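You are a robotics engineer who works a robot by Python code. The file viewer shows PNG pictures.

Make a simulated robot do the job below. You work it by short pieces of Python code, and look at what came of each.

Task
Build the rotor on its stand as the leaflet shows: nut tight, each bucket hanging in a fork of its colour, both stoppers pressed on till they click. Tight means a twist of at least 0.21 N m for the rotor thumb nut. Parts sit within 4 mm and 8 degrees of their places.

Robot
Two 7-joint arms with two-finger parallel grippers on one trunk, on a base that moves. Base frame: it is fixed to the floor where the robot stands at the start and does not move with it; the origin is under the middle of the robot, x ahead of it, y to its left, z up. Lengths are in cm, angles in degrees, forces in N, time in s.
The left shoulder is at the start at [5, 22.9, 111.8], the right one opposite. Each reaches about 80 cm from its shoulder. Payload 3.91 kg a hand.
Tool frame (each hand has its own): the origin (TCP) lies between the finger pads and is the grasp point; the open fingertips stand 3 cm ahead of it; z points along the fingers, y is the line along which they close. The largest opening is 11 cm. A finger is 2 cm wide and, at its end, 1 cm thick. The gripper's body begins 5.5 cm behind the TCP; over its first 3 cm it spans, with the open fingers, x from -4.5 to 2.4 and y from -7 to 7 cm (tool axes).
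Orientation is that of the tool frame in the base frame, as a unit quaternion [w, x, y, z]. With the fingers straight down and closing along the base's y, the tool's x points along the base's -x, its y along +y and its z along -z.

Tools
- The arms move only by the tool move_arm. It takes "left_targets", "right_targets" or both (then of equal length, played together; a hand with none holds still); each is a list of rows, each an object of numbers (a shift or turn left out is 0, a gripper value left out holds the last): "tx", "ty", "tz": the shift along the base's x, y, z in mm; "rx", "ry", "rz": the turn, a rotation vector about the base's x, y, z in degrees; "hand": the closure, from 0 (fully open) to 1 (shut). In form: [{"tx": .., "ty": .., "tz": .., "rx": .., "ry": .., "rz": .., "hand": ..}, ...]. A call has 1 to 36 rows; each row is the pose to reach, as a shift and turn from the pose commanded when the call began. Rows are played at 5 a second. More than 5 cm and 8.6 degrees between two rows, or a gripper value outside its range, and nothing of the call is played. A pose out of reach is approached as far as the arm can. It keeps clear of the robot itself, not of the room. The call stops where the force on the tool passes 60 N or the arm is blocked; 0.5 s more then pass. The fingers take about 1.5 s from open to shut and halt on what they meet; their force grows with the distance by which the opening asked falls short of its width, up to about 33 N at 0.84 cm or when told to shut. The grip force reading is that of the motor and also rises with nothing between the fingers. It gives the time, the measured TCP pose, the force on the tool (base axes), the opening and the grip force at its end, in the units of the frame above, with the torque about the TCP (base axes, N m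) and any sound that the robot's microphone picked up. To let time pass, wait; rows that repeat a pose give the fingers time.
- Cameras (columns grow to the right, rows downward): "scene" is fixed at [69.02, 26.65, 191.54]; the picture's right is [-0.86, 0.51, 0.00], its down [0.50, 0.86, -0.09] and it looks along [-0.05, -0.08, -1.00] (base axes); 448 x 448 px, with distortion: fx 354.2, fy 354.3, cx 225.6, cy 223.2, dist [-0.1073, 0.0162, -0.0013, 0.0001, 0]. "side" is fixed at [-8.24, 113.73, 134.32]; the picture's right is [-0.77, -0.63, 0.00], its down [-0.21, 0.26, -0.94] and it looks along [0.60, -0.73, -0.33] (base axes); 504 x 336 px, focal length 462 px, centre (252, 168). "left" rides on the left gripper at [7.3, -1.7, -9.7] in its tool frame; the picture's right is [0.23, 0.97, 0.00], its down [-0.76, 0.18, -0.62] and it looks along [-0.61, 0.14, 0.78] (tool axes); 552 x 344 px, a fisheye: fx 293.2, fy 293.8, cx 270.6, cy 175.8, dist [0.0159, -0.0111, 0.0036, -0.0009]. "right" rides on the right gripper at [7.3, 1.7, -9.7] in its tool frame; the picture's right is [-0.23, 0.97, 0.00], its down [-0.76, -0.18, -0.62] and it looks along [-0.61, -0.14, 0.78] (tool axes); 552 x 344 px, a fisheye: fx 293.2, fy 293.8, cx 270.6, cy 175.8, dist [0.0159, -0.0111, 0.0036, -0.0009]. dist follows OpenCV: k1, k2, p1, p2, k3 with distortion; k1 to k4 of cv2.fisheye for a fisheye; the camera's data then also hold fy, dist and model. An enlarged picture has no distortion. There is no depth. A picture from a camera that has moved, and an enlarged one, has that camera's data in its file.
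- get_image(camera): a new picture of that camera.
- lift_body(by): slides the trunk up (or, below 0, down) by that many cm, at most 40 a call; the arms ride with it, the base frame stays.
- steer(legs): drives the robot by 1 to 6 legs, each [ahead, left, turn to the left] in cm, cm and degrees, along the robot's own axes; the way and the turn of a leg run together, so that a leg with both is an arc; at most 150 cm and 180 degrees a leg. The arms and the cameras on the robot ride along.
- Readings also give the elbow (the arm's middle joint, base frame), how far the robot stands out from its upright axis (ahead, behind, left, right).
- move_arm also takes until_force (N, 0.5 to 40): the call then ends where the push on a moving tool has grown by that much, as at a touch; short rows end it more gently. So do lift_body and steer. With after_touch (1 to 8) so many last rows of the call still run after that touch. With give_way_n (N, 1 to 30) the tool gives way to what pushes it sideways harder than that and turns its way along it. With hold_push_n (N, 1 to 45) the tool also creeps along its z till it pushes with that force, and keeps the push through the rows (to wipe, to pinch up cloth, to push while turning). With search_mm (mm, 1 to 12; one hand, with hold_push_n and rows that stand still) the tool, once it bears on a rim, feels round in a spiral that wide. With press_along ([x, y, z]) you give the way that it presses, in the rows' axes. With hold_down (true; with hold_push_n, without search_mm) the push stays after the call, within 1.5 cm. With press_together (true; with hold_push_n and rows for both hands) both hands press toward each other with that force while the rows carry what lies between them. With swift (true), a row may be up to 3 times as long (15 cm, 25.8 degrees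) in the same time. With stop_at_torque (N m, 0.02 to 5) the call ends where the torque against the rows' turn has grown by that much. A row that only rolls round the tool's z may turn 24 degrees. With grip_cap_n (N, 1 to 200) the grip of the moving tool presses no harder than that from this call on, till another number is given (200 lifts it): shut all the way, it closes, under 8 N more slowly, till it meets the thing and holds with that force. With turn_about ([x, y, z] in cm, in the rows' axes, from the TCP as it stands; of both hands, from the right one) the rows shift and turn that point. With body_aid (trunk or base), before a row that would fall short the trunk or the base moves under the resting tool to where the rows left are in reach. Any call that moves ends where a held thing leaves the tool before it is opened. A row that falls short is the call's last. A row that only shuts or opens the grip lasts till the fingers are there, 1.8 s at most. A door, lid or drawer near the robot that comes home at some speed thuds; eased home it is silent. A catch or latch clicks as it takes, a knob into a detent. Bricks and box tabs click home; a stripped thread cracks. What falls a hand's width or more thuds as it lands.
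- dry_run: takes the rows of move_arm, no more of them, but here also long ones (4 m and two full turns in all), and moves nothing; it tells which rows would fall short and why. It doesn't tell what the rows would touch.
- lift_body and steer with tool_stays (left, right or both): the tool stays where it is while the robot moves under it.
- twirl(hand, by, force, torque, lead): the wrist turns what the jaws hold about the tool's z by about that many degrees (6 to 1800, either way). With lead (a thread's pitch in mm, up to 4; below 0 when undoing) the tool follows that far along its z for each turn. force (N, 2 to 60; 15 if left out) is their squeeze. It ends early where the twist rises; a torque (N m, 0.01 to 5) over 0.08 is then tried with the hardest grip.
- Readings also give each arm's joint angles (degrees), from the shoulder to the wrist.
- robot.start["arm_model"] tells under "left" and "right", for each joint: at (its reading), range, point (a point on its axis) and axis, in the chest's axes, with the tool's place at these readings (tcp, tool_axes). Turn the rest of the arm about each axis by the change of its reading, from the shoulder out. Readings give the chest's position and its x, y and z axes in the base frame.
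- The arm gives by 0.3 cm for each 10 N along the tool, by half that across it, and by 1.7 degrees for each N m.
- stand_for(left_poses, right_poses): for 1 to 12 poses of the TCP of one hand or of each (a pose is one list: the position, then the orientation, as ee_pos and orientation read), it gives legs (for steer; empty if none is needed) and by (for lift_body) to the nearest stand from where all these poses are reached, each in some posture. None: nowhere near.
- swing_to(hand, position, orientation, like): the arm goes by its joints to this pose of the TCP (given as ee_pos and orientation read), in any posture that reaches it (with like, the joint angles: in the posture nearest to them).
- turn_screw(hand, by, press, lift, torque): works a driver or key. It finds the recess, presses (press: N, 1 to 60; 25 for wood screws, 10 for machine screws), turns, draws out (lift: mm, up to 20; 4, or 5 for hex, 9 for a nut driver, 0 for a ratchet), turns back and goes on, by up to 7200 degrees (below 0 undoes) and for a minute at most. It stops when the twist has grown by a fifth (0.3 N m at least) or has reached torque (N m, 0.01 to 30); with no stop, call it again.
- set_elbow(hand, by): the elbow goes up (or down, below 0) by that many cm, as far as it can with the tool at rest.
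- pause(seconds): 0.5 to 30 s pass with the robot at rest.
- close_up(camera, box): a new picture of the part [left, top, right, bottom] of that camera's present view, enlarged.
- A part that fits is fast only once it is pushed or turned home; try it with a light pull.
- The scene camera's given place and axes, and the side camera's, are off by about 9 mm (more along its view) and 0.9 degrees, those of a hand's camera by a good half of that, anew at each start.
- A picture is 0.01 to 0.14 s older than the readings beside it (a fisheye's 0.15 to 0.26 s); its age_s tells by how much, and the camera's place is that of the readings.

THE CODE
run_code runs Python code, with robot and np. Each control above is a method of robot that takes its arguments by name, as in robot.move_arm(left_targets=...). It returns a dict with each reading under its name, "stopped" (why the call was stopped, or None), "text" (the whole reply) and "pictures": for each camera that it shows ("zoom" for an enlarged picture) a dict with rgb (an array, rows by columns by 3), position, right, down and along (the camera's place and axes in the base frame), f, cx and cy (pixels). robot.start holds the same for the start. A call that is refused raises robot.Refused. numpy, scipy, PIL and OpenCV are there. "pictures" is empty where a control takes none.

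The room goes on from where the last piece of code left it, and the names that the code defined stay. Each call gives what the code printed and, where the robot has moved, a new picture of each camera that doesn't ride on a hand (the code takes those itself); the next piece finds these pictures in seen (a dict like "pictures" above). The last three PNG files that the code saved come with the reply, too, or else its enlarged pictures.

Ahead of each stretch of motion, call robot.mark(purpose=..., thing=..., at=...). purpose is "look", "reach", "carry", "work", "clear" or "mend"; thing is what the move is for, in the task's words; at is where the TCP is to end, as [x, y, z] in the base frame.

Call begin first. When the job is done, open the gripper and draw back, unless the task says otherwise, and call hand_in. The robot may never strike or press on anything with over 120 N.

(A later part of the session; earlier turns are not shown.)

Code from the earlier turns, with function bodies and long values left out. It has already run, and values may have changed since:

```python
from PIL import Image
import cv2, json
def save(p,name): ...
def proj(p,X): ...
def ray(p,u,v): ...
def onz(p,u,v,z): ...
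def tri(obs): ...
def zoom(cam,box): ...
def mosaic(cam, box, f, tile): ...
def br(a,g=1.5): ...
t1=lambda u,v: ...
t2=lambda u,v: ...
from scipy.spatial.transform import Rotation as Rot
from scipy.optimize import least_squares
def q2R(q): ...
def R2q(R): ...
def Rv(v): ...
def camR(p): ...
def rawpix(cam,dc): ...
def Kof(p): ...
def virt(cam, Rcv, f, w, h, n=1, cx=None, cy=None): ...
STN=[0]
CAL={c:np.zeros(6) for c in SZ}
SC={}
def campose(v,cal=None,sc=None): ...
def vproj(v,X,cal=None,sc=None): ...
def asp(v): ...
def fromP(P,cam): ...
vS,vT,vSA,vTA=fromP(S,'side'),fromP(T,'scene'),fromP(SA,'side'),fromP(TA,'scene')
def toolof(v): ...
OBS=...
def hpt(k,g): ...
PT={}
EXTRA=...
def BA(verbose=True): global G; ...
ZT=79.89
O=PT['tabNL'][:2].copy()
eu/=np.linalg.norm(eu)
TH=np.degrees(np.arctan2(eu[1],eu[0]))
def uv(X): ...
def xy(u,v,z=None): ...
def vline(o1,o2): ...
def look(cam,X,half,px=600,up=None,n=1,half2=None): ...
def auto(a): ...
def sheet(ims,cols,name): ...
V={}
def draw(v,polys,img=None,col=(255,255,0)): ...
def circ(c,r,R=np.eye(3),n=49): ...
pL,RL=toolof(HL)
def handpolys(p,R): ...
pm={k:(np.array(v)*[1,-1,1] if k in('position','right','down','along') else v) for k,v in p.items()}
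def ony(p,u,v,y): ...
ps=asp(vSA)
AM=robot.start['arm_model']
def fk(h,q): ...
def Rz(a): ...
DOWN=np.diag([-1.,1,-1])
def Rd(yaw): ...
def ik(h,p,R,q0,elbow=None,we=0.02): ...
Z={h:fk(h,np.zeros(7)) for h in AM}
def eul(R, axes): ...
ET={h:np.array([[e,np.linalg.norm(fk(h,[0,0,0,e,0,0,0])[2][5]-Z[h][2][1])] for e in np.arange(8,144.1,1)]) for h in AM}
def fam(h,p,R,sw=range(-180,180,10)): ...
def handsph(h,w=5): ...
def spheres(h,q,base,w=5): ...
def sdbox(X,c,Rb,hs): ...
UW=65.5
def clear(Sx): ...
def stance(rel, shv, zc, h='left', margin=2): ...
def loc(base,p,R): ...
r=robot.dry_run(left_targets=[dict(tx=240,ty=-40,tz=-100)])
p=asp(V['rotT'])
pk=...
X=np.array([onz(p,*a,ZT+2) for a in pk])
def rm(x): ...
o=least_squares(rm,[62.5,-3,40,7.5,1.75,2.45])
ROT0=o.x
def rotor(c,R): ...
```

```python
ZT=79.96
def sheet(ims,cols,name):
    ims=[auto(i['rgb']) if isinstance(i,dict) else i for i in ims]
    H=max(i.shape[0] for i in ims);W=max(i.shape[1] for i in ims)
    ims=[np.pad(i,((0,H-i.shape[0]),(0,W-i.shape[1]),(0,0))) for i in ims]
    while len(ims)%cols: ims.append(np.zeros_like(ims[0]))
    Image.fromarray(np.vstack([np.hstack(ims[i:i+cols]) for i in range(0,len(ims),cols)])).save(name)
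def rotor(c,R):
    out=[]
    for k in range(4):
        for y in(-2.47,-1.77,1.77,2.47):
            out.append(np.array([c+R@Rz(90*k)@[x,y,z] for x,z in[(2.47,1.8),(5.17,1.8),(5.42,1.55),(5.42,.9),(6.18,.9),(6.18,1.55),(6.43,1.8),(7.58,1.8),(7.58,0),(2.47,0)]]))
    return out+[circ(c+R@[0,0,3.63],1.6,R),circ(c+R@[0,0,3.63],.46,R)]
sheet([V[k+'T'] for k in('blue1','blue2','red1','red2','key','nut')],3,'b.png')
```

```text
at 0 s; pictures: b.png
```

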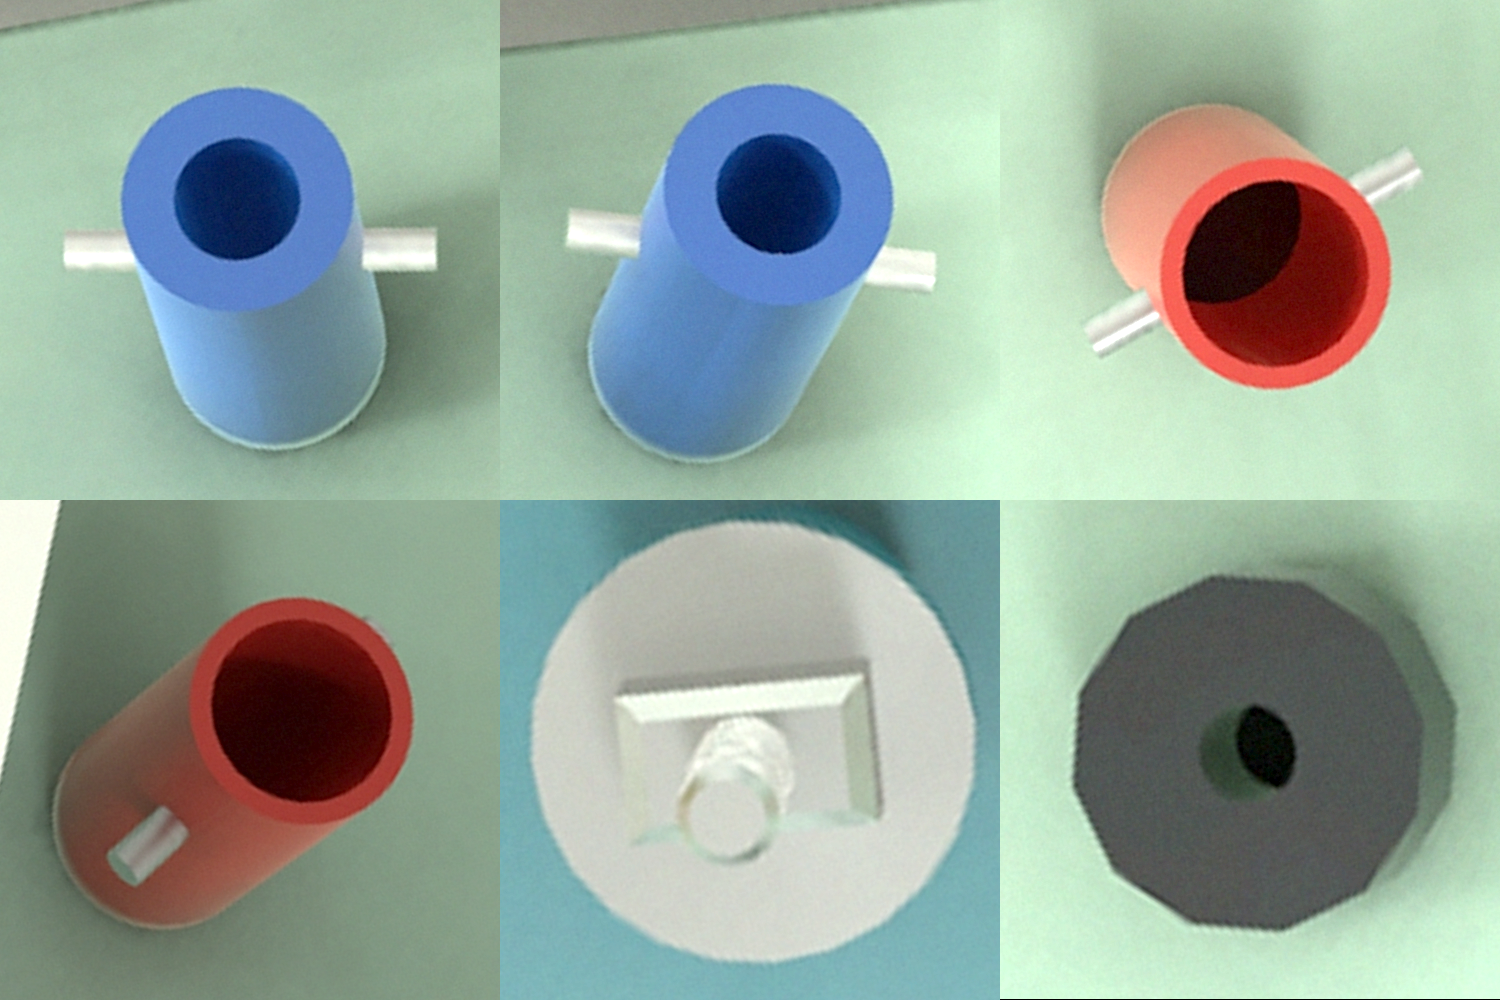

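```python
def ang(v,a,b,z):
    A,B=onz(asp(v),*a,z),onz(asp(v),*b,z);d=A-B;return round(float(np.degrees(np.arctan2(d[1],d[0]))),1),np.linalg.norm(d).round(2),((A+B)/2).round(2)
print('blue1',ang(V['blue1T'],(64,251),(437,249),85.4))
print('blue2',ang(V['blue2T'],(67,228),(436,271),85.4))
print('red1',ang(V['red1T'],(91,339),(413,164),85.4))
A=onz(asp(V['red2T']),122,369,85.4);B=onz(asp(V['red2T']),301,210,88);print('red2',np.degrees(np.arctan2(*(A-B)[[1,0]])),np.linalg.norm((A-B)[:2]),B)
print('key',ang(V['keyT'],(114,197),(363,173),89.5),ang(V['keyT'],(137,222),(340,202),89.7))
for k,v,a in[('blue1','blue1T',(237,199)),('red1','red1T',(276,273)),('tip','keyT',(228,315)),('nut','nutT',(247,252)),('tip','tipS',(300,101)),('nut','nutS',(296,198)),('red1','redS',(301,77)),('blue1','blueS',(296,75)),('hub','rotS',(750,218)),('hub','rotT',(637,604))]:
    OBS=[o for o in OBS if not(o[0]==k and o[1]['cam']==V[v]['cam'])]+[(k,V[v],a,2.5)]
BA(False);print({k:PT[k].round(2) for k in('tip','nut','hub','red1','blue1','tabNL')})
b=(np.array([18,12,111.8]),0)
for h,pp,yaw in[('right',[62.6,-3,83.4],-49),('right',[62.6,-3,92],-49),('right',[54.5,31.6,98],5.6),('right',[54.5,31.6,92],5.6),('left',[60.7,46.9,83.3],0),('left',[54.5,31.6,96.5],0)]:
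    print(h,pp,[(a,q.round().tolist()) for a,q in fam(h,*loc(b,np.array(pp),Rd(yaw)),sw=[60,90,110]) if (q[5]>0)==(h=='right')])
from scipy.spatial.transform import Slerp
from scipy.ndimage import gaussian_filter1d
ST=dict(robot.start);GR={'left':0.,'right':0.}
def upd(r,hs=('left','right'),full=False):
    ST.update({k:v for k,v in r.items() if k!='pictures'});STN[0]+=1
    if full: print(r['text']);return r
    print('t',r.get('time_s'),'stopped',r['stopped'],'base',r.get('robot x, y, heading'),'chest',r.get('chest position'),{k:v for k,v in r.items() if k not in robot.start})
    for h in hs:
        R=q2R(ST[h+'_orientation']);yaw=np.degrees(np.arctan2(-R[0,1],R[1,1]))
        print(' ',h,ST[h+'_ee_pos'],'yaw %.1f'%yaw,'z',R[:,2].round(3),'F',ST[h+'_force'],'T',ST[h+'_torque'],'w',ST[h+'_grip_width'],ST[h+'_finger_force'],'q',ST[h+'_joint angles'])
    return r
def pose(h): return np.array(ST[h+'_ee_pos'],float),q2R(ST[h+'_orientation'])
def basenow():
    a=ST['chest axes'][0];return np.array(ST['chest position'],float),float(np.degrees(np.arctan2(a[1],a[0])))
def path(h,wps,step=4.,rstep=7.5,rnd=1.5,n=None):
    # wps: (pos,R or None,opening cm or None); gives smooth absolute poses
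    p0,R0=pose(h);Ps=[p0];Rs=[R0];Gs=[GR[h]]
    for p,R,w in wps: Ps.append(np.array(p,float));Rs.append(Rs[-1] if R is None else R);Gs.append(Gs[-1] if w is None else 1-w/11)
    c=np.cumsum([0]+[max(np.linalg.norm(Ps[i+1]-Ps[i])/step,np.degrees(Rot.from_matrix(Rs[i+1]@Rs[i].T).magnitude())/rstep,1e-3) for i in range(len(wps))])
    s=np.linspace(0,c[-1],600);P=np.stack([np.interp(s,c,np.array(Ps)[:,k]) for k in range(3)],1)
    if len(wps)>1 and rnd:
        Pp=np.vstack([2*P[0]-P[:0:-1],P,2*P[-1]-P[-2::-1]]);P=gaussian_filter1d(Pp,min(100,rnd/step/(s[1]-s[0])),axis=0)[599:1199]
    if n is None: n=int(np.ceil(c[-1]))+3
    v=np.array([min(1,(i+1)/3,(n-i)/4) for i in range(n)]);t=np.minimum(np.cumsum(v)/v.sum()*c[-1],c[-1])
    sl=Slerp(c,Rot.from_matrix(Rs))
    return [(np.array([np.interp(x,s,P[:,k]) for k in range(3)]),sl(x).as_matrix(),float(np.interp(x,c,Gs))) for x in t]
def row(d=(0,0,0),r=(0,0,0),g=None):
    o=dict(tx=float(d[0]*10),ty=float(d[1]*10),tz=float(d[2]*10),rx=float(r[0]),ry=float(r[1]),rz=float(r[2]))
    if g is not None:o['hand']=float(np.clip(g,0,1))
    return o
def rows(h,pa):
    p0,R0=pose(h);return [row(p-p0,np.degrees(Rot.from_matrix(R@R0.T).as_rotvec()),None if all(abs(x[2]-GR[h])<1e-6 for x in pa) else g) for p,R,g in pa]
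def mv(h,rs,full=False,**kw):
    r=robot.move_arm(**{h+'_targets':rs},**kw)
    for x in rs:
        if 'hand' in x: GR[h]=x['hand']
    return upd(r,(h,),full)
def go(h,wps,step=4.,rnd=1.5,**kw): return mv(h,rows(h,path(h,wps,step,rnd=rnd)),**kw)
def lin(d,n,r=(0,0,0)): return [row(np.array(d)*(i+1)/n,np.array(r)*(i+1)/n) for i in range(n)]
def mark(pu,th,at): robot.mark(purpose=pu,thing=th,at=[round(float(a),1) for a in at])
```

```text
blue1 (89.1, np.float64(5.24), array([97.94, 34.84, 85.4 ]))
blue2 (85.8, np.float64(5.24), array([102.85,  10.49,  85.4 ]))
red1 (117.9, np.float64(5.14), array([55.59, 13.75, 85.4 ]))
red2 134.32251879858532 2.595182565831334 [92.38896918 -2.51063057 88.        ]
key (95.9, np.float64(2.0), array([55.08, 31.66, 89.5 ])) (96.0, np.float64(1.63), array([54.89, 31.65, 89.7 ]))
cost 21.355509402942587 105
res st1 right 0 [1.1 2.2]
{'tip': array([54.53, 31.58, 92.97]), 'nut': array([60.69, 46.94, 81.81]), 'hub': array([62.61, -3.01, 83.6 ]), 'red1': array([55.61, 13.75, 87.98]), 'blue1': array([97.97, 34.84, 87.98]), 'tabNL': array([36.77, 47.27, 79.9 ])}
right [62.6, -3, 83.4] [(60, [105.0, 31.0, -128.0, 102.0, -82.0, 58.0, -66.0]), (90, [79.0, 39.0, -93.0, 102.0, -100.0, 82.0, -67.0]), (110, [60.0, 37.0, -69.0, 102.0, -113.0, 97.0, -71.0])]
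right [62.6, -3, 92] [(60, [117.0, 33.0, -126.0, 105.0, -72.0, 66.0, -70.0]), (90, [89.0, 40.0, -90.0, 105.0, -91.0, 89.0, -66.0]), (110, [70.0, 37.0, -66.0, 105.0, -103.0, 105.0, -68.0])]
right [54.5, 31.6, 98] [(60, [112.0, -22.0, -104.0, 67.0, -62.0, 79.0, -103.0]), (90, [95.0, -20.0, -85.0, 67.0, -87.0, 95.0, -98.0]), (110, [84.0, -23.0, -73.0, 67.0, -104.0, 106.0, -99.0])]
right [54.5, 31.6, 92] [(90, [89.0, -20.0, -91.0, 68.0, -90.0, 89.0, -98.0]), (110, [78.0, -21.0, -78.0, 68.0, -107.0, 100.0, -99.0])]
left [60.7, 46.9, 83.3] [(60, [116.0, 59.0, -143.0, 104.0, 97.0, -58.0, 37.0]), (60, [-64.0, 121.0, 37.0, 104.0, 97.0, -58.0, 37.0]), (90, [67.0, 68.0, -79.0, 104.0, 79.0, -82.0, 36.0]), (110, [37.0, 60.0, -39.0, 104.0, 67.0, -97.0, 32.0])]
left [54.5, 31.6, 96.5] [(60, [134.0, 45.0, -133.0, 125.0, 111.0, -67.0, 64.0]), (60, [-46.0, 135.0, 47.0, 125.0, 111.0, -67.0, 64.0]), (90, [96.0, 55.0, -89.0, 125.0, 96.0, -93.0, 70.0]), (110, [68.0, 50.0, -57.0, 125.0, 87.0, -111.0, 71.0])]
at 0 s; pictures: none, as the robot has not moved
```

```python
mark('reach','rotor',[62.6,-3,83.3])
upd(robot.steer(legs=[[18,22,0]]),full=True)
pa=path('right',[([62.61,-3.0,94],Rd(40.9-90),7.0),([62.61,-3.0,88],None,None)])
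print(len(pa),robot.dry_run(right_targets=rows('right',pa))['text'])
```

```text
time_s: 2.6
left_ee_pos: [47.61, 58.21, 111.92]
left_orientation: [0.0, -0.001, 1.0, 0.0]
left_force: [-0.3, 0.0, 0.9]
left_torque: [-0.01, 0.01, 0.0]
left_grip_width: 11.01
left_finger_force: 0.0
left_joint angles: [10.6, 116.5, 13.4, 119.5, 125.1, -96.7, 32.3]
left_elbow: [21.66, 72.8, 126.31]
right_ee_pos: [52.72, 21.24, 112.17]
right_orientation: [0.001, 0.0, 1.0, 0.0]
right_force: [-0.5, -0.3, -0.1]
right_torque: [0.02, 0.0, 0.0]
right_grip_width: 11.05
right_finger_force: 0.0
right_joint angles: [107.7, 15.8, -73.1, 100.7, -68.3, 107.2, -89.2]
right_elbow: [51.12, -6.9, 121.36]
trunk travel left (down, up): [-33.8, 16.5]
robot x, y, heading: [17.69, 22.13, -0.1]
stands out: [40.8, 29.5, 57.7, 35.4]
chest position: [17.46, 22.17, 111.84]
chest axes: [[1.0, 0.0014, 0.0005], [-0.0014, 1.0, 0.0005], [-0.0005, -0.0005, 1.0]]
13 every row is in reach
at 3 s; pictures: scene, side
```

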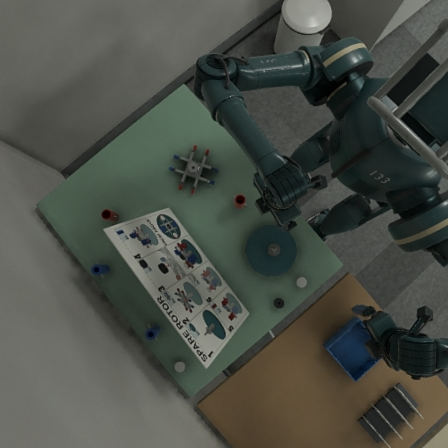

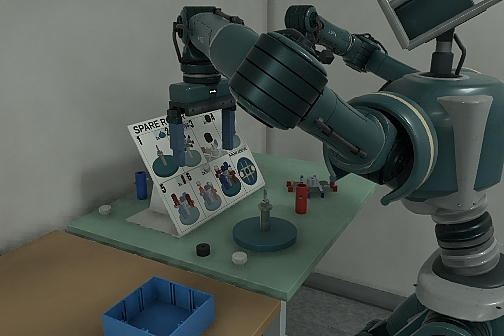

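```python
from scipy.ndimage import map_coordinates
from scipy.optimize import minimize
RAD={'nut':[.42,1.57],'hub':[.46,1.6],'red1':[1.55,1.27],'red2':[1.55,1.27],'blue1':[1.57,.85],'blue2':[1.57,.85],'collar':[1.78],'tip':[.3],'disc':[7.9]}
def cfit(v,X,rads,R=np.eye(3),rng=40):
    im=cv2.GaussianBlur(auto(v['rgb']).astype(np.float32),(0,0),1.5)
    gx=cv2.Sobel(im,cv2.CV_32F,1,0);gy=cv2.Sobel(im,cv2.CV_32F,0,1);Q=[];N=[]
    for r in rads:
        q=vproj(v,circ(X,r,R,61))[:-1];t=np.roll(q,-1,0)-np.roll(q,1,0);n=np.c_[t[:,1],-t[:,0]];Q.append(q);N.append(n/np.linalg.norm(n,axis=1)[:,None])
    Q=np.vstack(Q);N=np.vstack(N)
    def sc(D):
        P=(Q[None]+D[:,None]).astype(np.float32)
        a=cv2.remap(gx,P[...,0],P[...,1],cv2.INTER_LINEAR);b=cv2.remap(gy,P[...,0],P[...,1],cv2.INTER_LINEAR)
        return np.sqrt(np.linalg.norm(a*N[None,:,0,None]+b*N[None,:,1,None],axis=2)).mean(1)
    g=np.arange(-rng,rng+1.);D=np.stack(np.meshgrid(g,g),-1).reshape(-1,2);d=D[np.argmax(sc(D))]
    g=np.arange(-1,1.01,.2);D=d+np.stack(np.meshgrid(g,g),-1).reshape(-1,2);d=D[np.argmax(sc(D))]
    v2=dict(v);v2['cx']+=d[0];v2['cy']+=d[1]
    return vproj(v,X)+d,d,draw(v2,[circ(X,r,R) for r in rads])
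PT['collar']=PT['tip']-[0,0,4.55]
def meas(lst,px=300,half=2.6,cols=4,name='m.png'):
    out=[];ims=[]
    for cam,k in lst:
        try: v=look(cam,PT[k],half,px)
        except Exception as e: print(cam,k,'no view');continue
        u,d,im=cfit(v,PT[k],RAD[k]);print(len(out),cam,k,d.round(1));out.append((k,v,u,1.5));ims.append(im)
    sheet(ims,min(cols,len(ims)),name);return out
M=meas([('right','hub'),('right','red1'),('right','collar'),('right','nut'),('left','red1'),('left','collar'),('left','nut'),('left','hub'),('scene','collar'),('side','collar'),('right','tip'),('left','tip')])
```

```text
0 right hub [13.4 -2. ]
1 right red1 [15.2 -1. ]
2 right collar [ 2.8 13.2]
3 right nut [ 1.6 10.2]
4 left red1 [ 8.2 -4.4]
5 left collar [12.2 -6.4]
6 left nut [13.   0.6]
7 left hub [-41. -41.]
8 scene collar [-1.4  1.8]
9 side collar [ 0.2 -3. ]
10 right tip [ 3.8 12.4]
11 left tip [13.8 -4.4]
at 3 s; pictures: m.png
```

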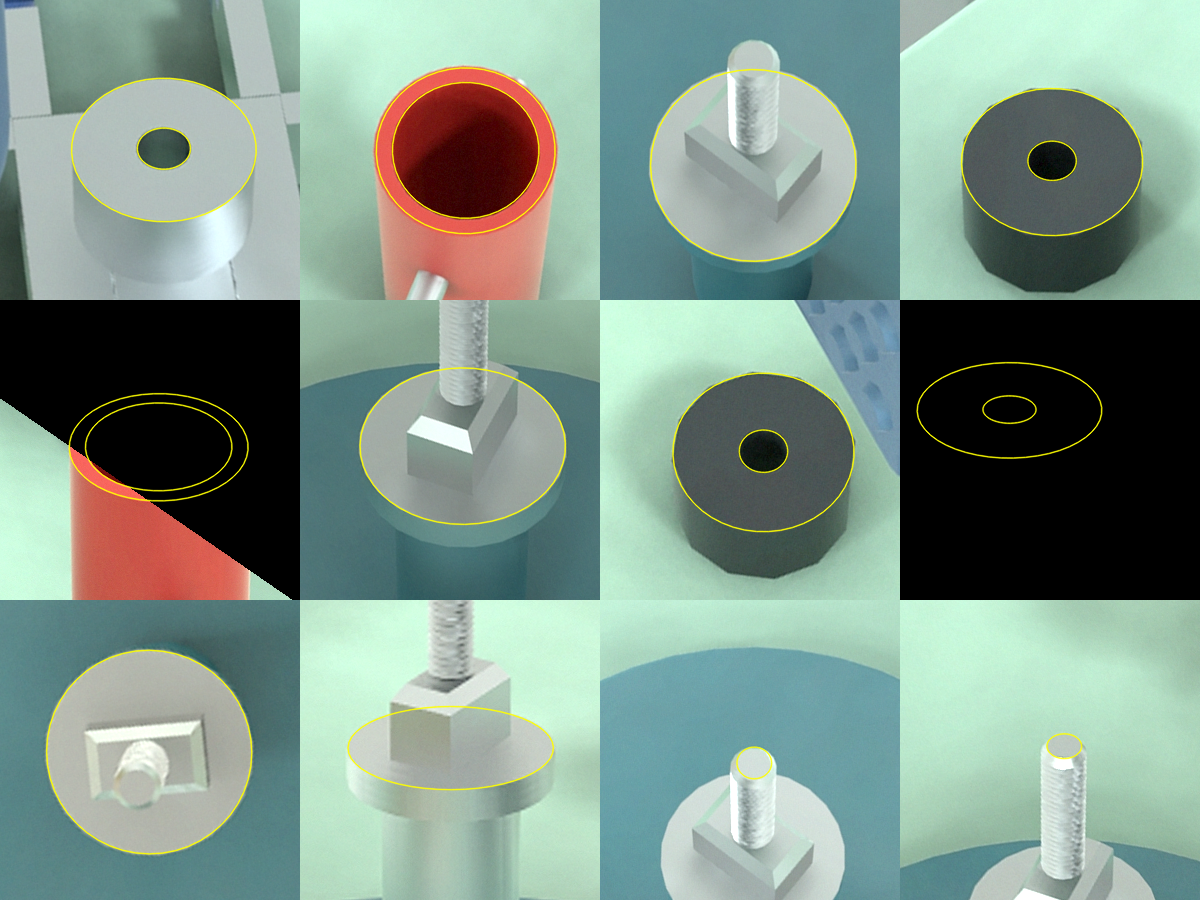

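```python
OBS+=[M[i] for i in(0,1,2,3,5,6,8,9,10,11)]
EXTRA.append(lambda P:(P['tip']-P['collar'])[:2]/.01)
BA(False);print({k:PT[k].round(2) for k in('tip','collar','nut','hub','red1','blue1','tabNL')});print({k:v.round(2) for k,v in SC.items()})
print(toolof(M[0][1])[0],ST['right_ee_pos'],toolof(M[5][1])[0],ST['left_ee_pos'])
ZT=PT['hub'][2]-3.63
g=np.r_[PT['hub'][:2],ZT+3.35]
mark('reach','rotor',g)
go('right',[(g+[0,0,10],Rd(40.9-90),7.0),(g+[0,0,4.5],None,None)])
M=meas([('right','hub')],px=400)
v=virt('right',np.eye(3),700,1100,800,cy=550);print(toolof(v)[0])
sheet([draw(v,rotor(np.r_[PT['hub'][:2],ZT],Rz(40.9)))],1,'a.png')
```

```text
cost 25.881078576618407 124
res st1 right 0 [1.2 2.1]
{'tip': array([54.42, 31.42, 93.03]), 'collar': array([54.42, 31.42, 88.54]), 'nut': array([60.58, 46.74, 81.91]), 'hub': array([62.45, -3.04, 83.68]), 'red1': array([55.49, 13.64, 88.04]), 'blue1': array([97.73, 34.63, 88.04]), 'tabNL': array([36.74, 47.1 , 80.01])}
{('left', 0): array([-0.04, -0.04, -0.04, -0.03,  0.02, -0.02]), ('right', 0): array([-0.01, -0.01,  0.04,  0.03,  0.01, -0.03]), ('left', 1): array([ 0.03, -0.  , -0.01, -0.01, -0.01,  0.02]), ('right', 1): array([ 0.02,  0.06,  0.01,  0.01, -0.02,  0.02])}
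[ 52.58632866  21.18327966 112.13003304] [52.72, 21.24, 112.17] [ 47.67467268  58.29622711 111.85529894] [47.61, 58.21, 111.92]
t 5.7 stopped None base [17.71, 22.17, -0.1] chest [17.44, 22.32, 111.61] {"right joints allow a turn about the tool's z of": [250.0, -90.0]}
  right [62.4, -2.99, 87.7] yaw -49.2 z [-0.004  0.002 -1.   ] F [0.1, 0.4, 0.5] T [-0.01, -0.02, -0.02] w 6.98 0.1 q [88.6, 55.0, -96.9, 105.1, -92.6, 82.4, -80.4]
0 right hub [-22.4  -0.6]
[62.41733736 -3.09761919 87.75150399]
at 6 s; pictures: scene, side, m.png, a.png
```

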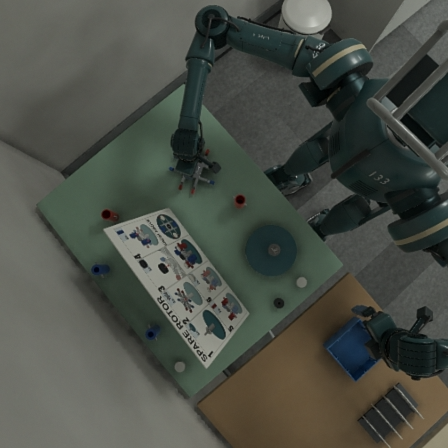

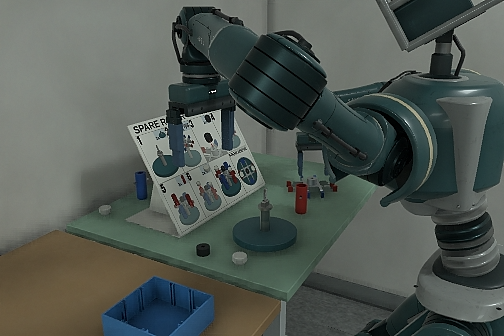

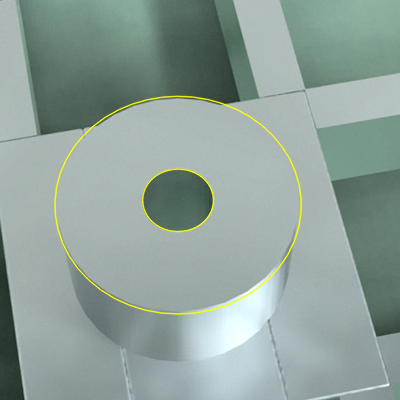

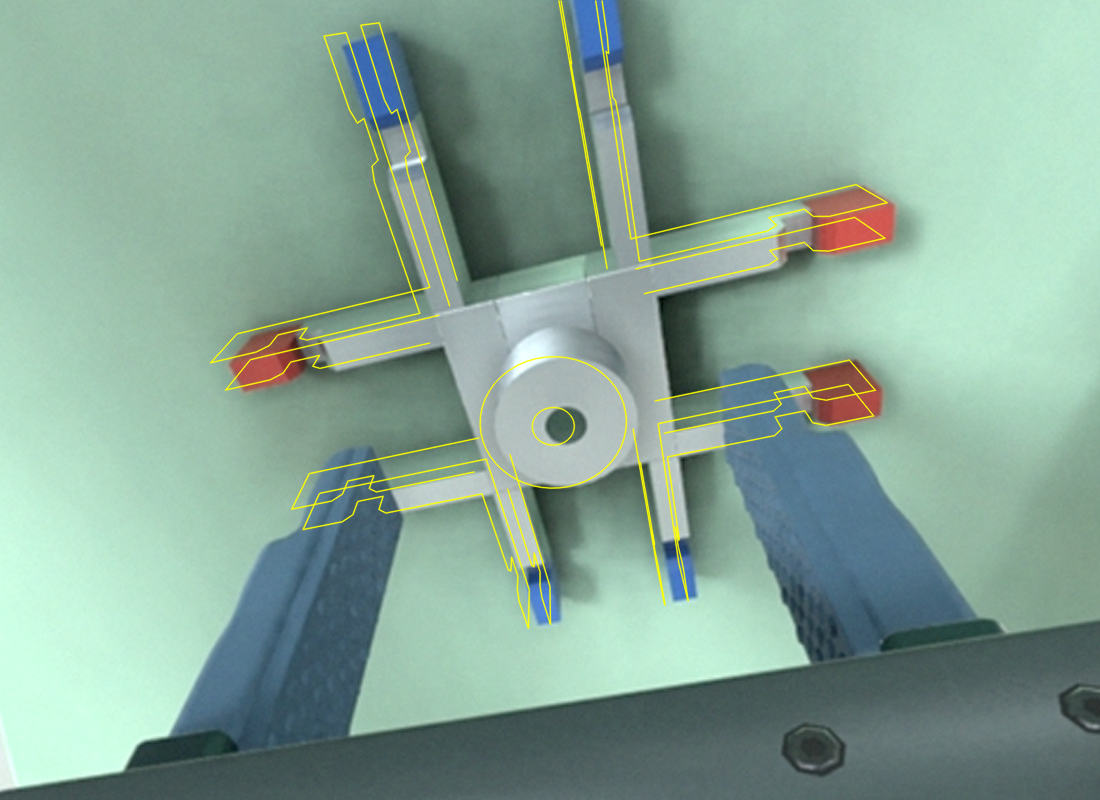

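```python
def fingers(p,R,w):
    out=[]
    for s in(-1,1):
        out.append(np.array([p+R@[x,s*(w/2+.03),z] for x,z in[(-.97,-4),(-.97,3),(.97,3),(.97,-4)]]))
    return out+[p+R@hpt(k,G) for k in('s-2','s-1','s+1','s+2','led')]
v1=v;pt,Rt=toolof(v)
vs=look('side',pt+[0,0,3],8,1000)
sheet([draw(vs,fingers(pt,Rt,6.98)+[circ(PT['hub'],1.6)])],1,'b.png')
sheet([draw(v1,fingers(pt,Rt,6.98))],1,'a.png')
print(CAL,G)
```

```text
{'scene': array([ 0.65168991, -0.63550811, -0.0141755 ,  0.53319673,  0.1061059 , -0.25462695]), 'side': array([-0.26082804,  0.0847251 ,  1.45448014,  0.06614529,  0.40873972,  0.18259223]), 'left': array([-0.11211118,  0.50270234, -0.04389748,  0.0324473 , -0.23138337, -0.4881137 ]), 'right': array([-0.2203324 ,  0.04702968,  0.11171696,  0.14319418,  0.78120355,  0.20649454])} [ 2.33283391  2.49850787  4.55479374 -6.34434498  2.48539231  0.64383494 -8.72568627  2.28029389  5.4561232  -7.347836    0.94589008  5.53343428  2.99819688]
at 6 s; pictures: b.png, a.png
```

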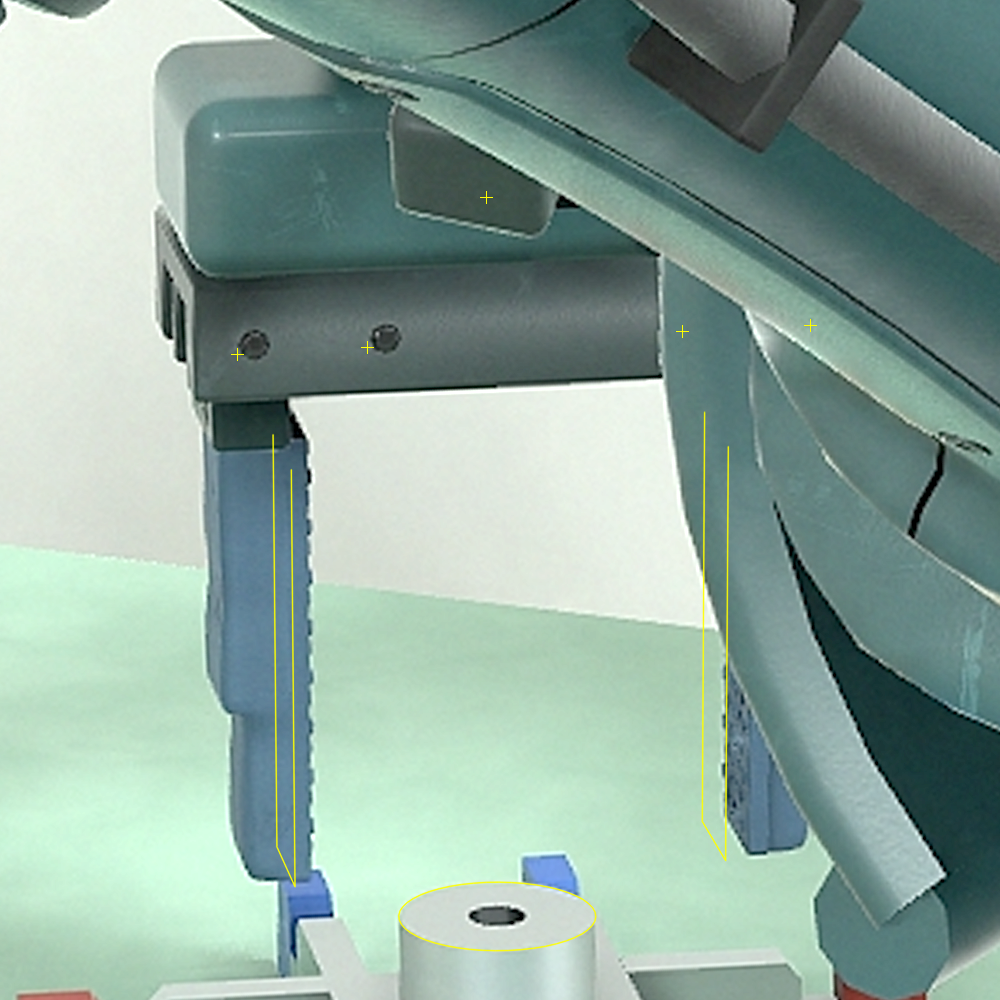

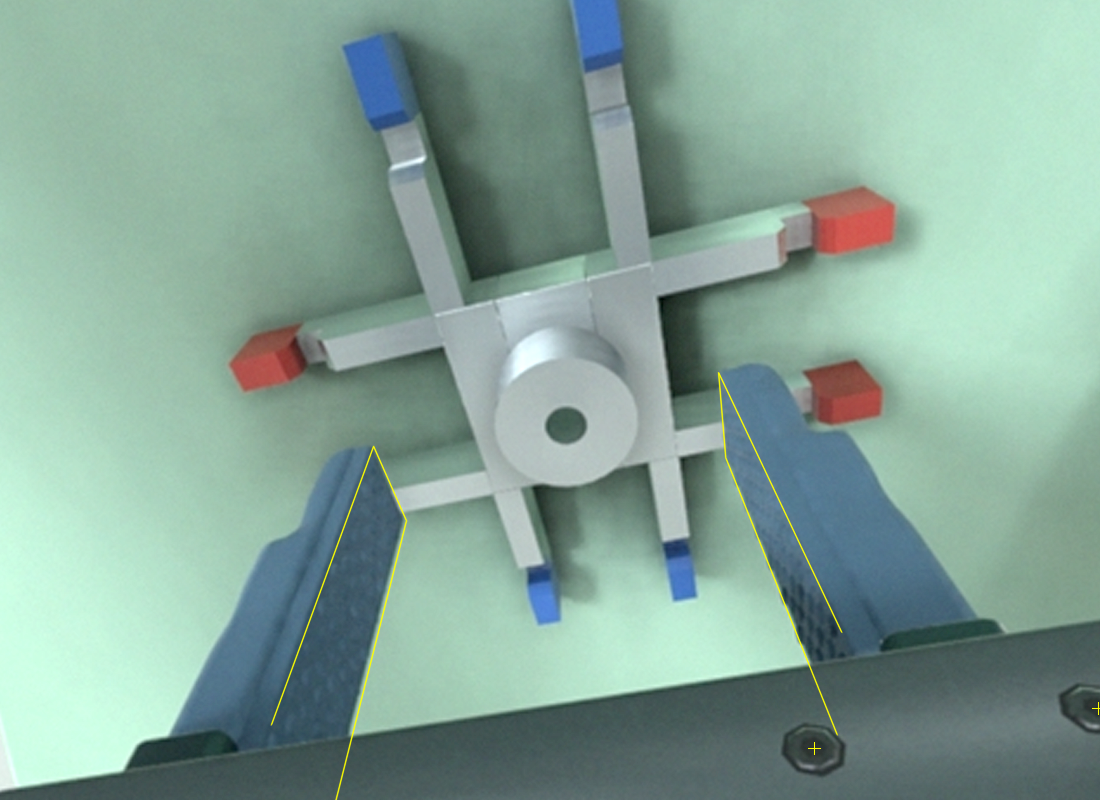

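```python
def pnp(obs,c0,R0,level=False):
    def f(x):
        R=Rv(x[3:])@R0
        return np.concatenate([vproj(v,x[:3]+R@np.array(X))-u for v,X,u in obs]+[x[3:5]*(50 if level else 0.01)])
    o=least_squares(f,np.r_[c0,0,0,0],loss='soft_l1');R=Rv(o.x[3:])@R0
    print('pnp',o.x[:3].round(2),'yaw %.2f'%np.degrees(np.arctan2(R[1,0],R[0,0])),'z',R[:,2].round(4),'rms %.2f'%o.fun.std());return o.x[:3],R
ob=[((435,316),(-2.47,2.47)),((651,264),(2.47,2.47)),((677,457),(2.47,-2.47)),((494,491),(-2.47,-2.47)),((894,206),(7.58,2.47)),((893,240),(7.58,1.77)),((882,392),(7.58,-1.77)),((881,416),(7.58,-2.47)),((230,366),(-7.58,2.47)),((244,391),(-7.58,1.77)),((343,46),(-2.47,7.58)),((538,624),(-2.47,-7.58)),((560,621),(-1.77,-7.58)),((673,601),(1.77,-7.58)),((696,598),(2.47,-7.58))]
c,R=pnp([(v1,(*X,1.8),u) for u,X in ob]+[(v1,(0,0,3.63),(566,425.5))],np.r_[PT['hub'][:2],ZT],Rz(40.9))
print('rel',c-pt,'in tool',Rt.T@(c-pt),ZT)
```

```text
pnp [62.78 -3.02 79.79] yaw 41.12 z [-0.0026 -0.0069  1.    ] rms 0.69
rel [ 0.36553346  0.07967171 -7.95839997] in tool [-0.23269042  0.33070479  7.95692038] 80.05109228049244
at 6 s; pictures: none, as the robot has not moved
```

```python
mv('right',[row((.2,.07,-1),(0,0,.2)),row((.3,.1,-2.5),(0,0,.3)),row((.3,.1,-3.8),(0,0,.3)),row((.3,.1,-4.5),(0,0,.3)),row((.3,.1,-4.5),(0,0,.3),1)])
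v=virt('right',np.eye(3),600,1300,900,n=2,cy=600);v2=v;pt,Rt=toolof(v)
sheet([draw(v,rotor(pt+Rt@[0,0,3.4],Rt@DOWN@Rz(90)))],1,'a.png')
```

```text
t 8.0 stopped None base [17.71, 22.17, -0.1] chest [17.44, 22.32, 111.61] {"right joints allow a turn about the tool's z of": [250.0, -90.0]}
  right [62.84, -2.93, 83.42] yaw -48.8 z [-0.003  0.003 -1.   ] F [0.0, -0.1, 1.6] T [0.01, -0.02, 0.0] w 4.94 32.7 q [83.7, 53.2, -98.5, 102.3, -96.4, 77.6, -81.1]
at 8 s; pictures: scene, side, a.png
```

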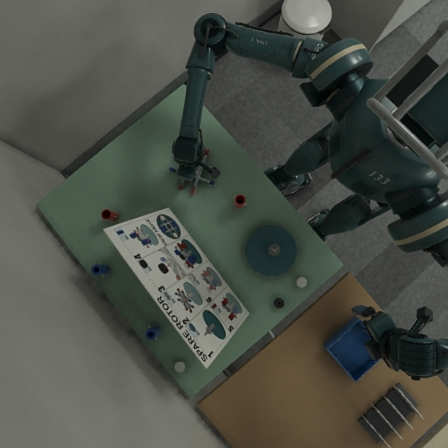

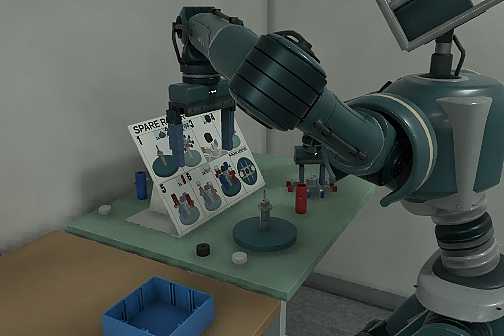

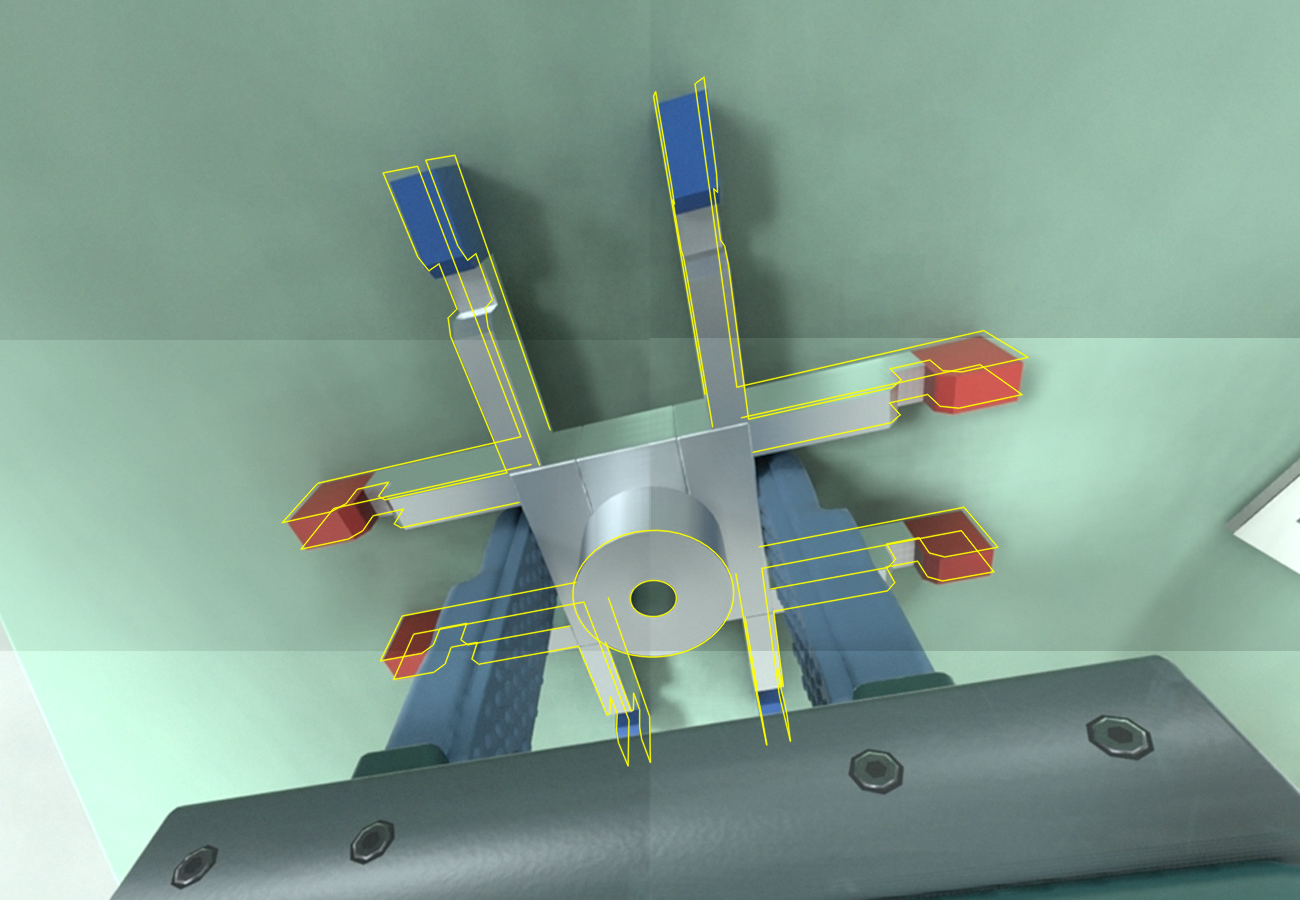

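```python
tip=PT['tip'].copy()
mark('carry','rotor',[tip[0],tip[1],92])
p0,_=pose('right')
go('right',[(p0+[0,0,4],None,None),([61,2,97],Rd(-35),None),([55.5,26,99],Rd(3),None),([tip[0],tip[1],98.1],Rd(5.9),None)])
v3=virt('right',np.eye(3),1000,900,800,cy=500);pt,Rt=toolof(v3);print(pt)
c=pt+Rt@[0,0,3.48];Rr=Rt@DOWN@Rz(90)
vs=look('side',c+[0,0,-.5],9,1400,half2=5.5);vt=look('scene',c,9,1000)
sheet([draw(vs,[circ(c+Rr@[0,0,3.63],1.6),circ(tip,.3)])],1,'a.png');sheet([vt],1,'b.png');sheet([draw(v3,[circ(PT['collar'],1.78)])],1,'c.png')
```

```text
t 9.3 stopped stopped in row 5 (right hand): the held thing left the tool; the commanded pose is now the measured one base [17.71, 22.17, -0.1] chest [17.62, 22.38, 111.86] {"right joints allow a turn about the tool's z of": [250.0, -80.0], 'stopped in row 5 (right hand)': 'the held thing left the tool; the commanded pose is now the measured one'}
  right [61.31, 1.09, 94.83] yaw -38.1 z [ 0.001 -0.004 -1.   ] F [-0.1, 1.0, -0.4] T [-0.03, -0.03, 0.02] w 0.94 0.0 q [95.2, 50.8, -92.9, 108.9, -86.7, 90.3, -83.9]
[61.23241683  1.01307858 94.59028988]
at 9 s; pictures: scene, side, a.png, b.png, c.png
```

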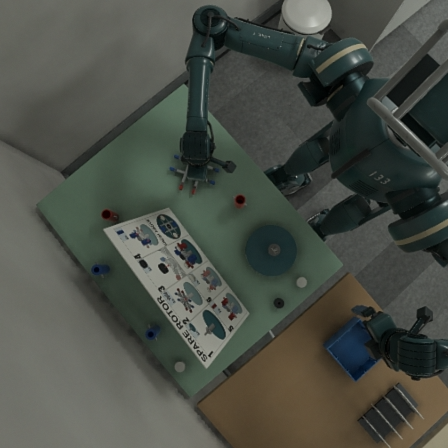

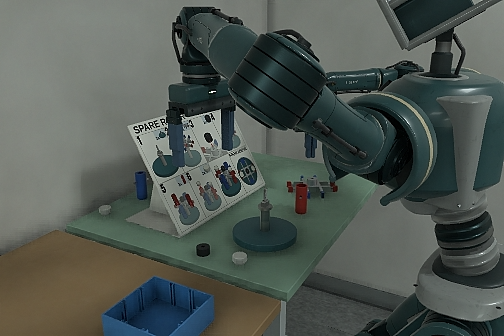

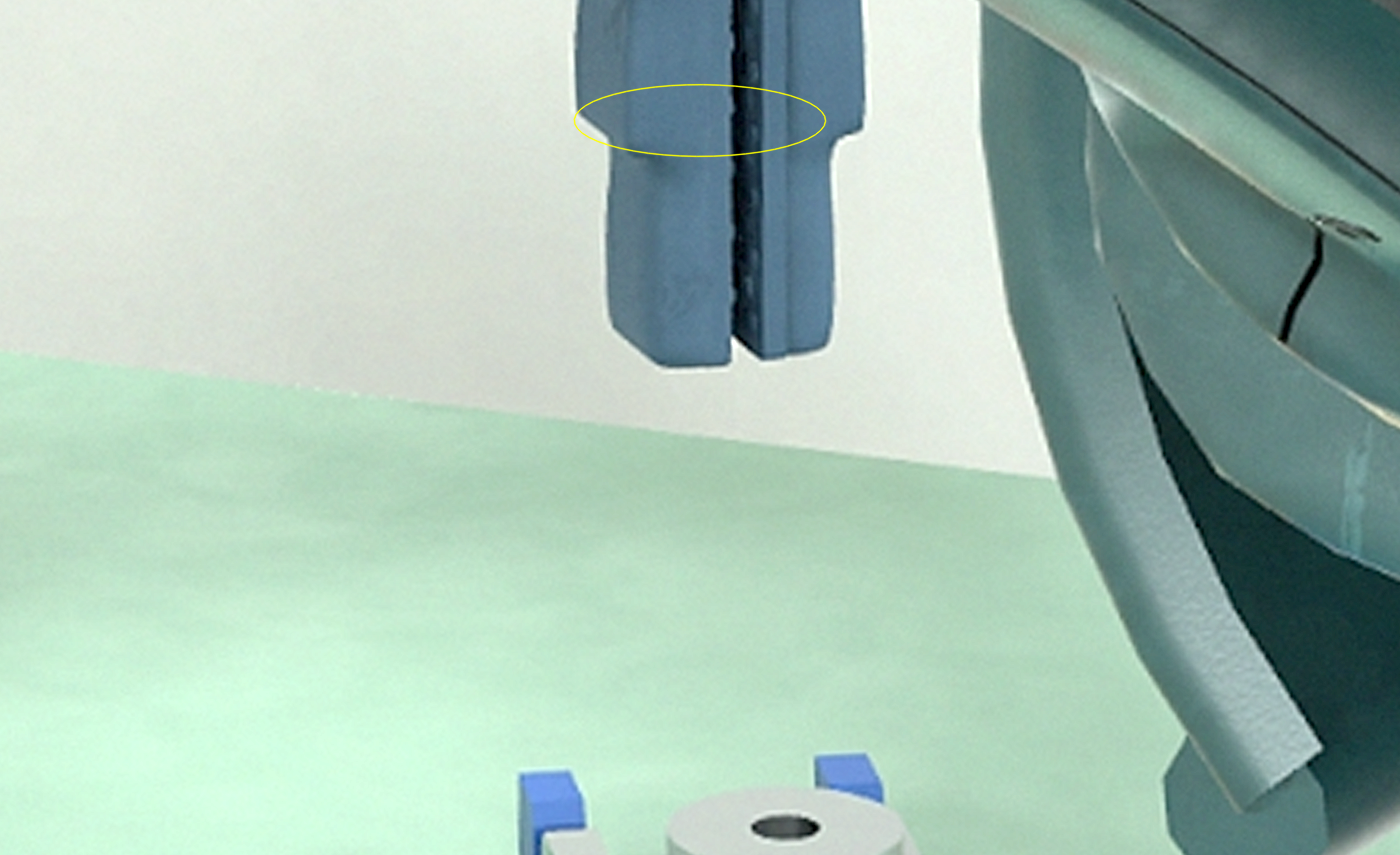

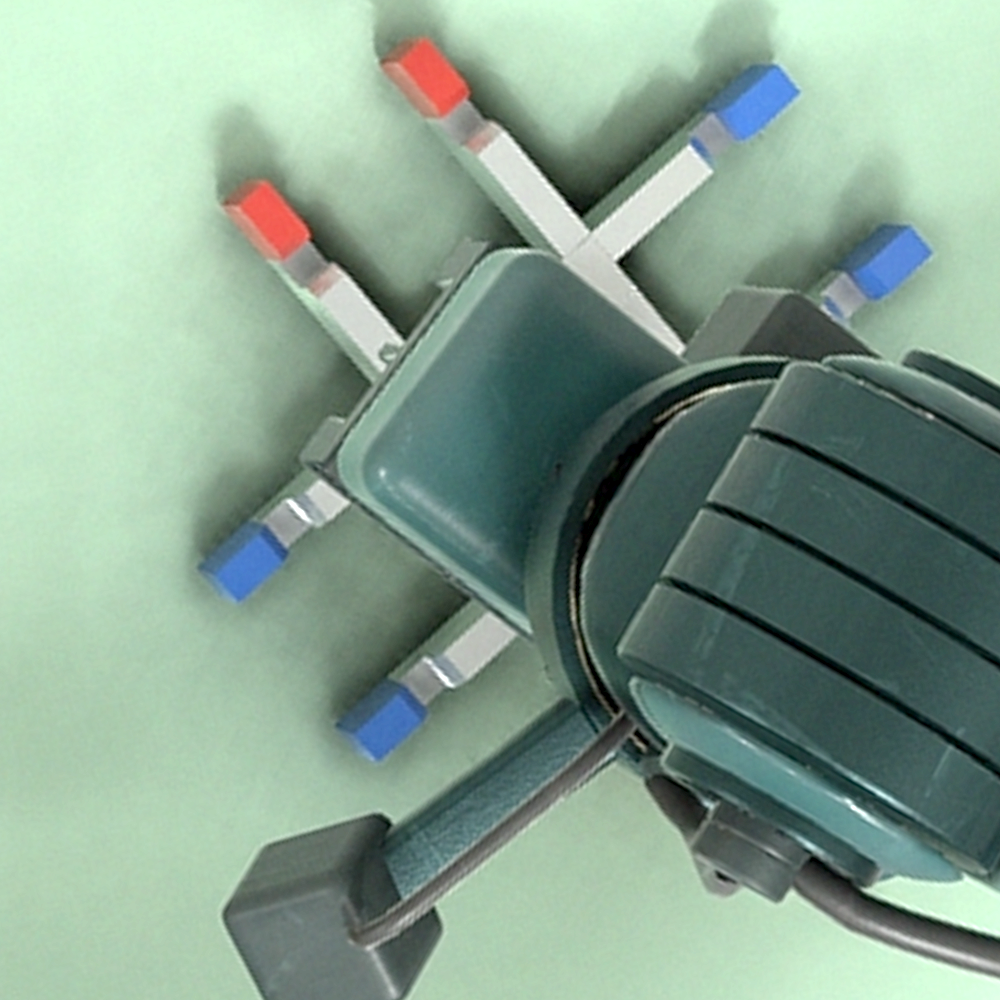

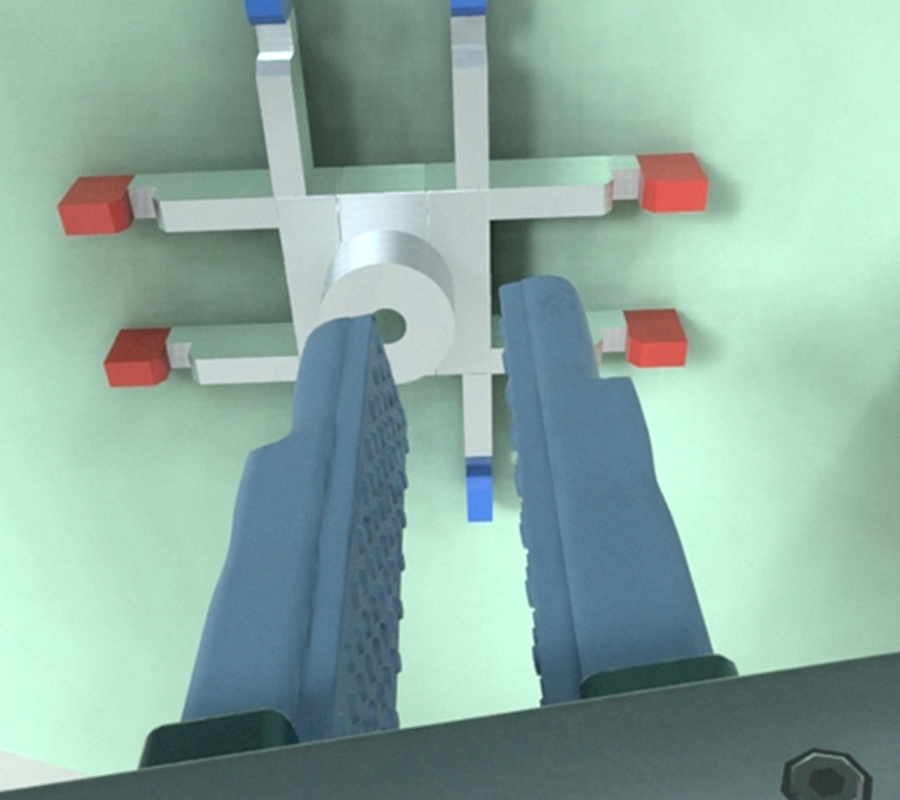

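```python
ob=[((238,205),(7.58,2.47)),((268,181),(7.58,1.77)),((399,60),(7.58,-1.77)),((429,38),(7.58,-2.47)),((778,63),(2.47,-7.58)),((801,93),(1.77,-7.58)),((911,224),(-1.77,-7.58)),((933,252),(-2.47,-7.58)),((238,603),(1.77,7.58)),((375,762),(-2.47,7.58))]
c,R=pnp([(vt,(*X,1.8),u) for u,X in ob]+[(vs,(0,0,3.63),(785,827))],np.r_[PT['hub'][:2],ZT],Rz(40.9),level=True)
print(PT['hub'],ZT);print(ST['text'])
ob=[((277,198),(-2.47,2.47)),((489,190),(2.47,2.47)),((490,374),(2.47,-2.47)),((709,181),(7.58,2.47)),((705,210),(7.58,1.77)),((687,342),(7.58,-1.77)),((685,365),(7.58,-2.47)),((59,207),(-7.58,2.47)),((66,235),(-7.58,1.77)),((105,362),(-7.58,-1.77)),((111,386),(-7.58,-2.47)),((469,521),(1.77,-7.58)),((493,521),(2.47,-7.58))]
c2,R2=pnp([(v3,(*X,1.8),u) for u,X in ob],np.r_[PT['hub'][:2],ZT],Rz(40.9),level=True)
print(c2-pt)
vs2=look('side',pt+[0,0,0],6,800);sheet([vs2],1,'a.png')
```

```text
pnp [62.31 -2.94 80.04] yaw 40.99 z [-0. -0.  1.] rms 1.32
[62.44528286 -3.04195734 83.68109228] 80.05109228049244
time_s: 9.3
left_ee_pos: [47.72, 58.35, 111.8]
left_orientation: [0.0, -0.001, 1.0, 0.0]
left_force: [-0.8, -0.4, -0.3]
left_torque: [-0.03, 0.0, -0.04]
left_grip_width: 11.01
left_finger_force: 0.1
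left_joint angles: [10.6, 116.6, 13.4, 119.5, 125.1, -96.7, 32.3]
left_elbow: [21.76, 72.54, 125.95]
right_ee_pos: [61.31, 1.09, 94.83]
right_orientation: [0.001, 0.326, 0.945, -0.002]
right_force: [-0.1, 1.0, -0.4]
right_torque: [-0.03, -0.03, 0.02]
right_grip_width: 0.94
right_finger_force: 0.0
right_joint angles: [95.2, 50.8, -92.9, 108.9, -86.7, 90.3, -83.9]
right_elbow: [43.88, -23.38, 113.69]
right joints allow a turn about the tool's z of: [250.0, -80.0]
trunk travel left (down, up): [-33.8, 16.5]
robot x, y, heading: [17.71, 22.17, -0.1]
stands out: [49.0, 29.5, 57.8, 51.8]
chest position: [17.62, 22.38, 111.86]
chest axes: [[1.0, 0.0014, 0.0], [-0.0014, 1.0, -0.0005], [0.0, 0.0005, 1.0]]
stopped in row 5 (right hand): the held thing left the tool; the commanded pose is now the measured one
pnp [62.64 -2.96 79.71] yaw 41.14 z [ 0. -0.  1.] rms 0.63
[  1.41112719  -3.97076546 -14.87922766]
at 9 s; pictures: a.png
```

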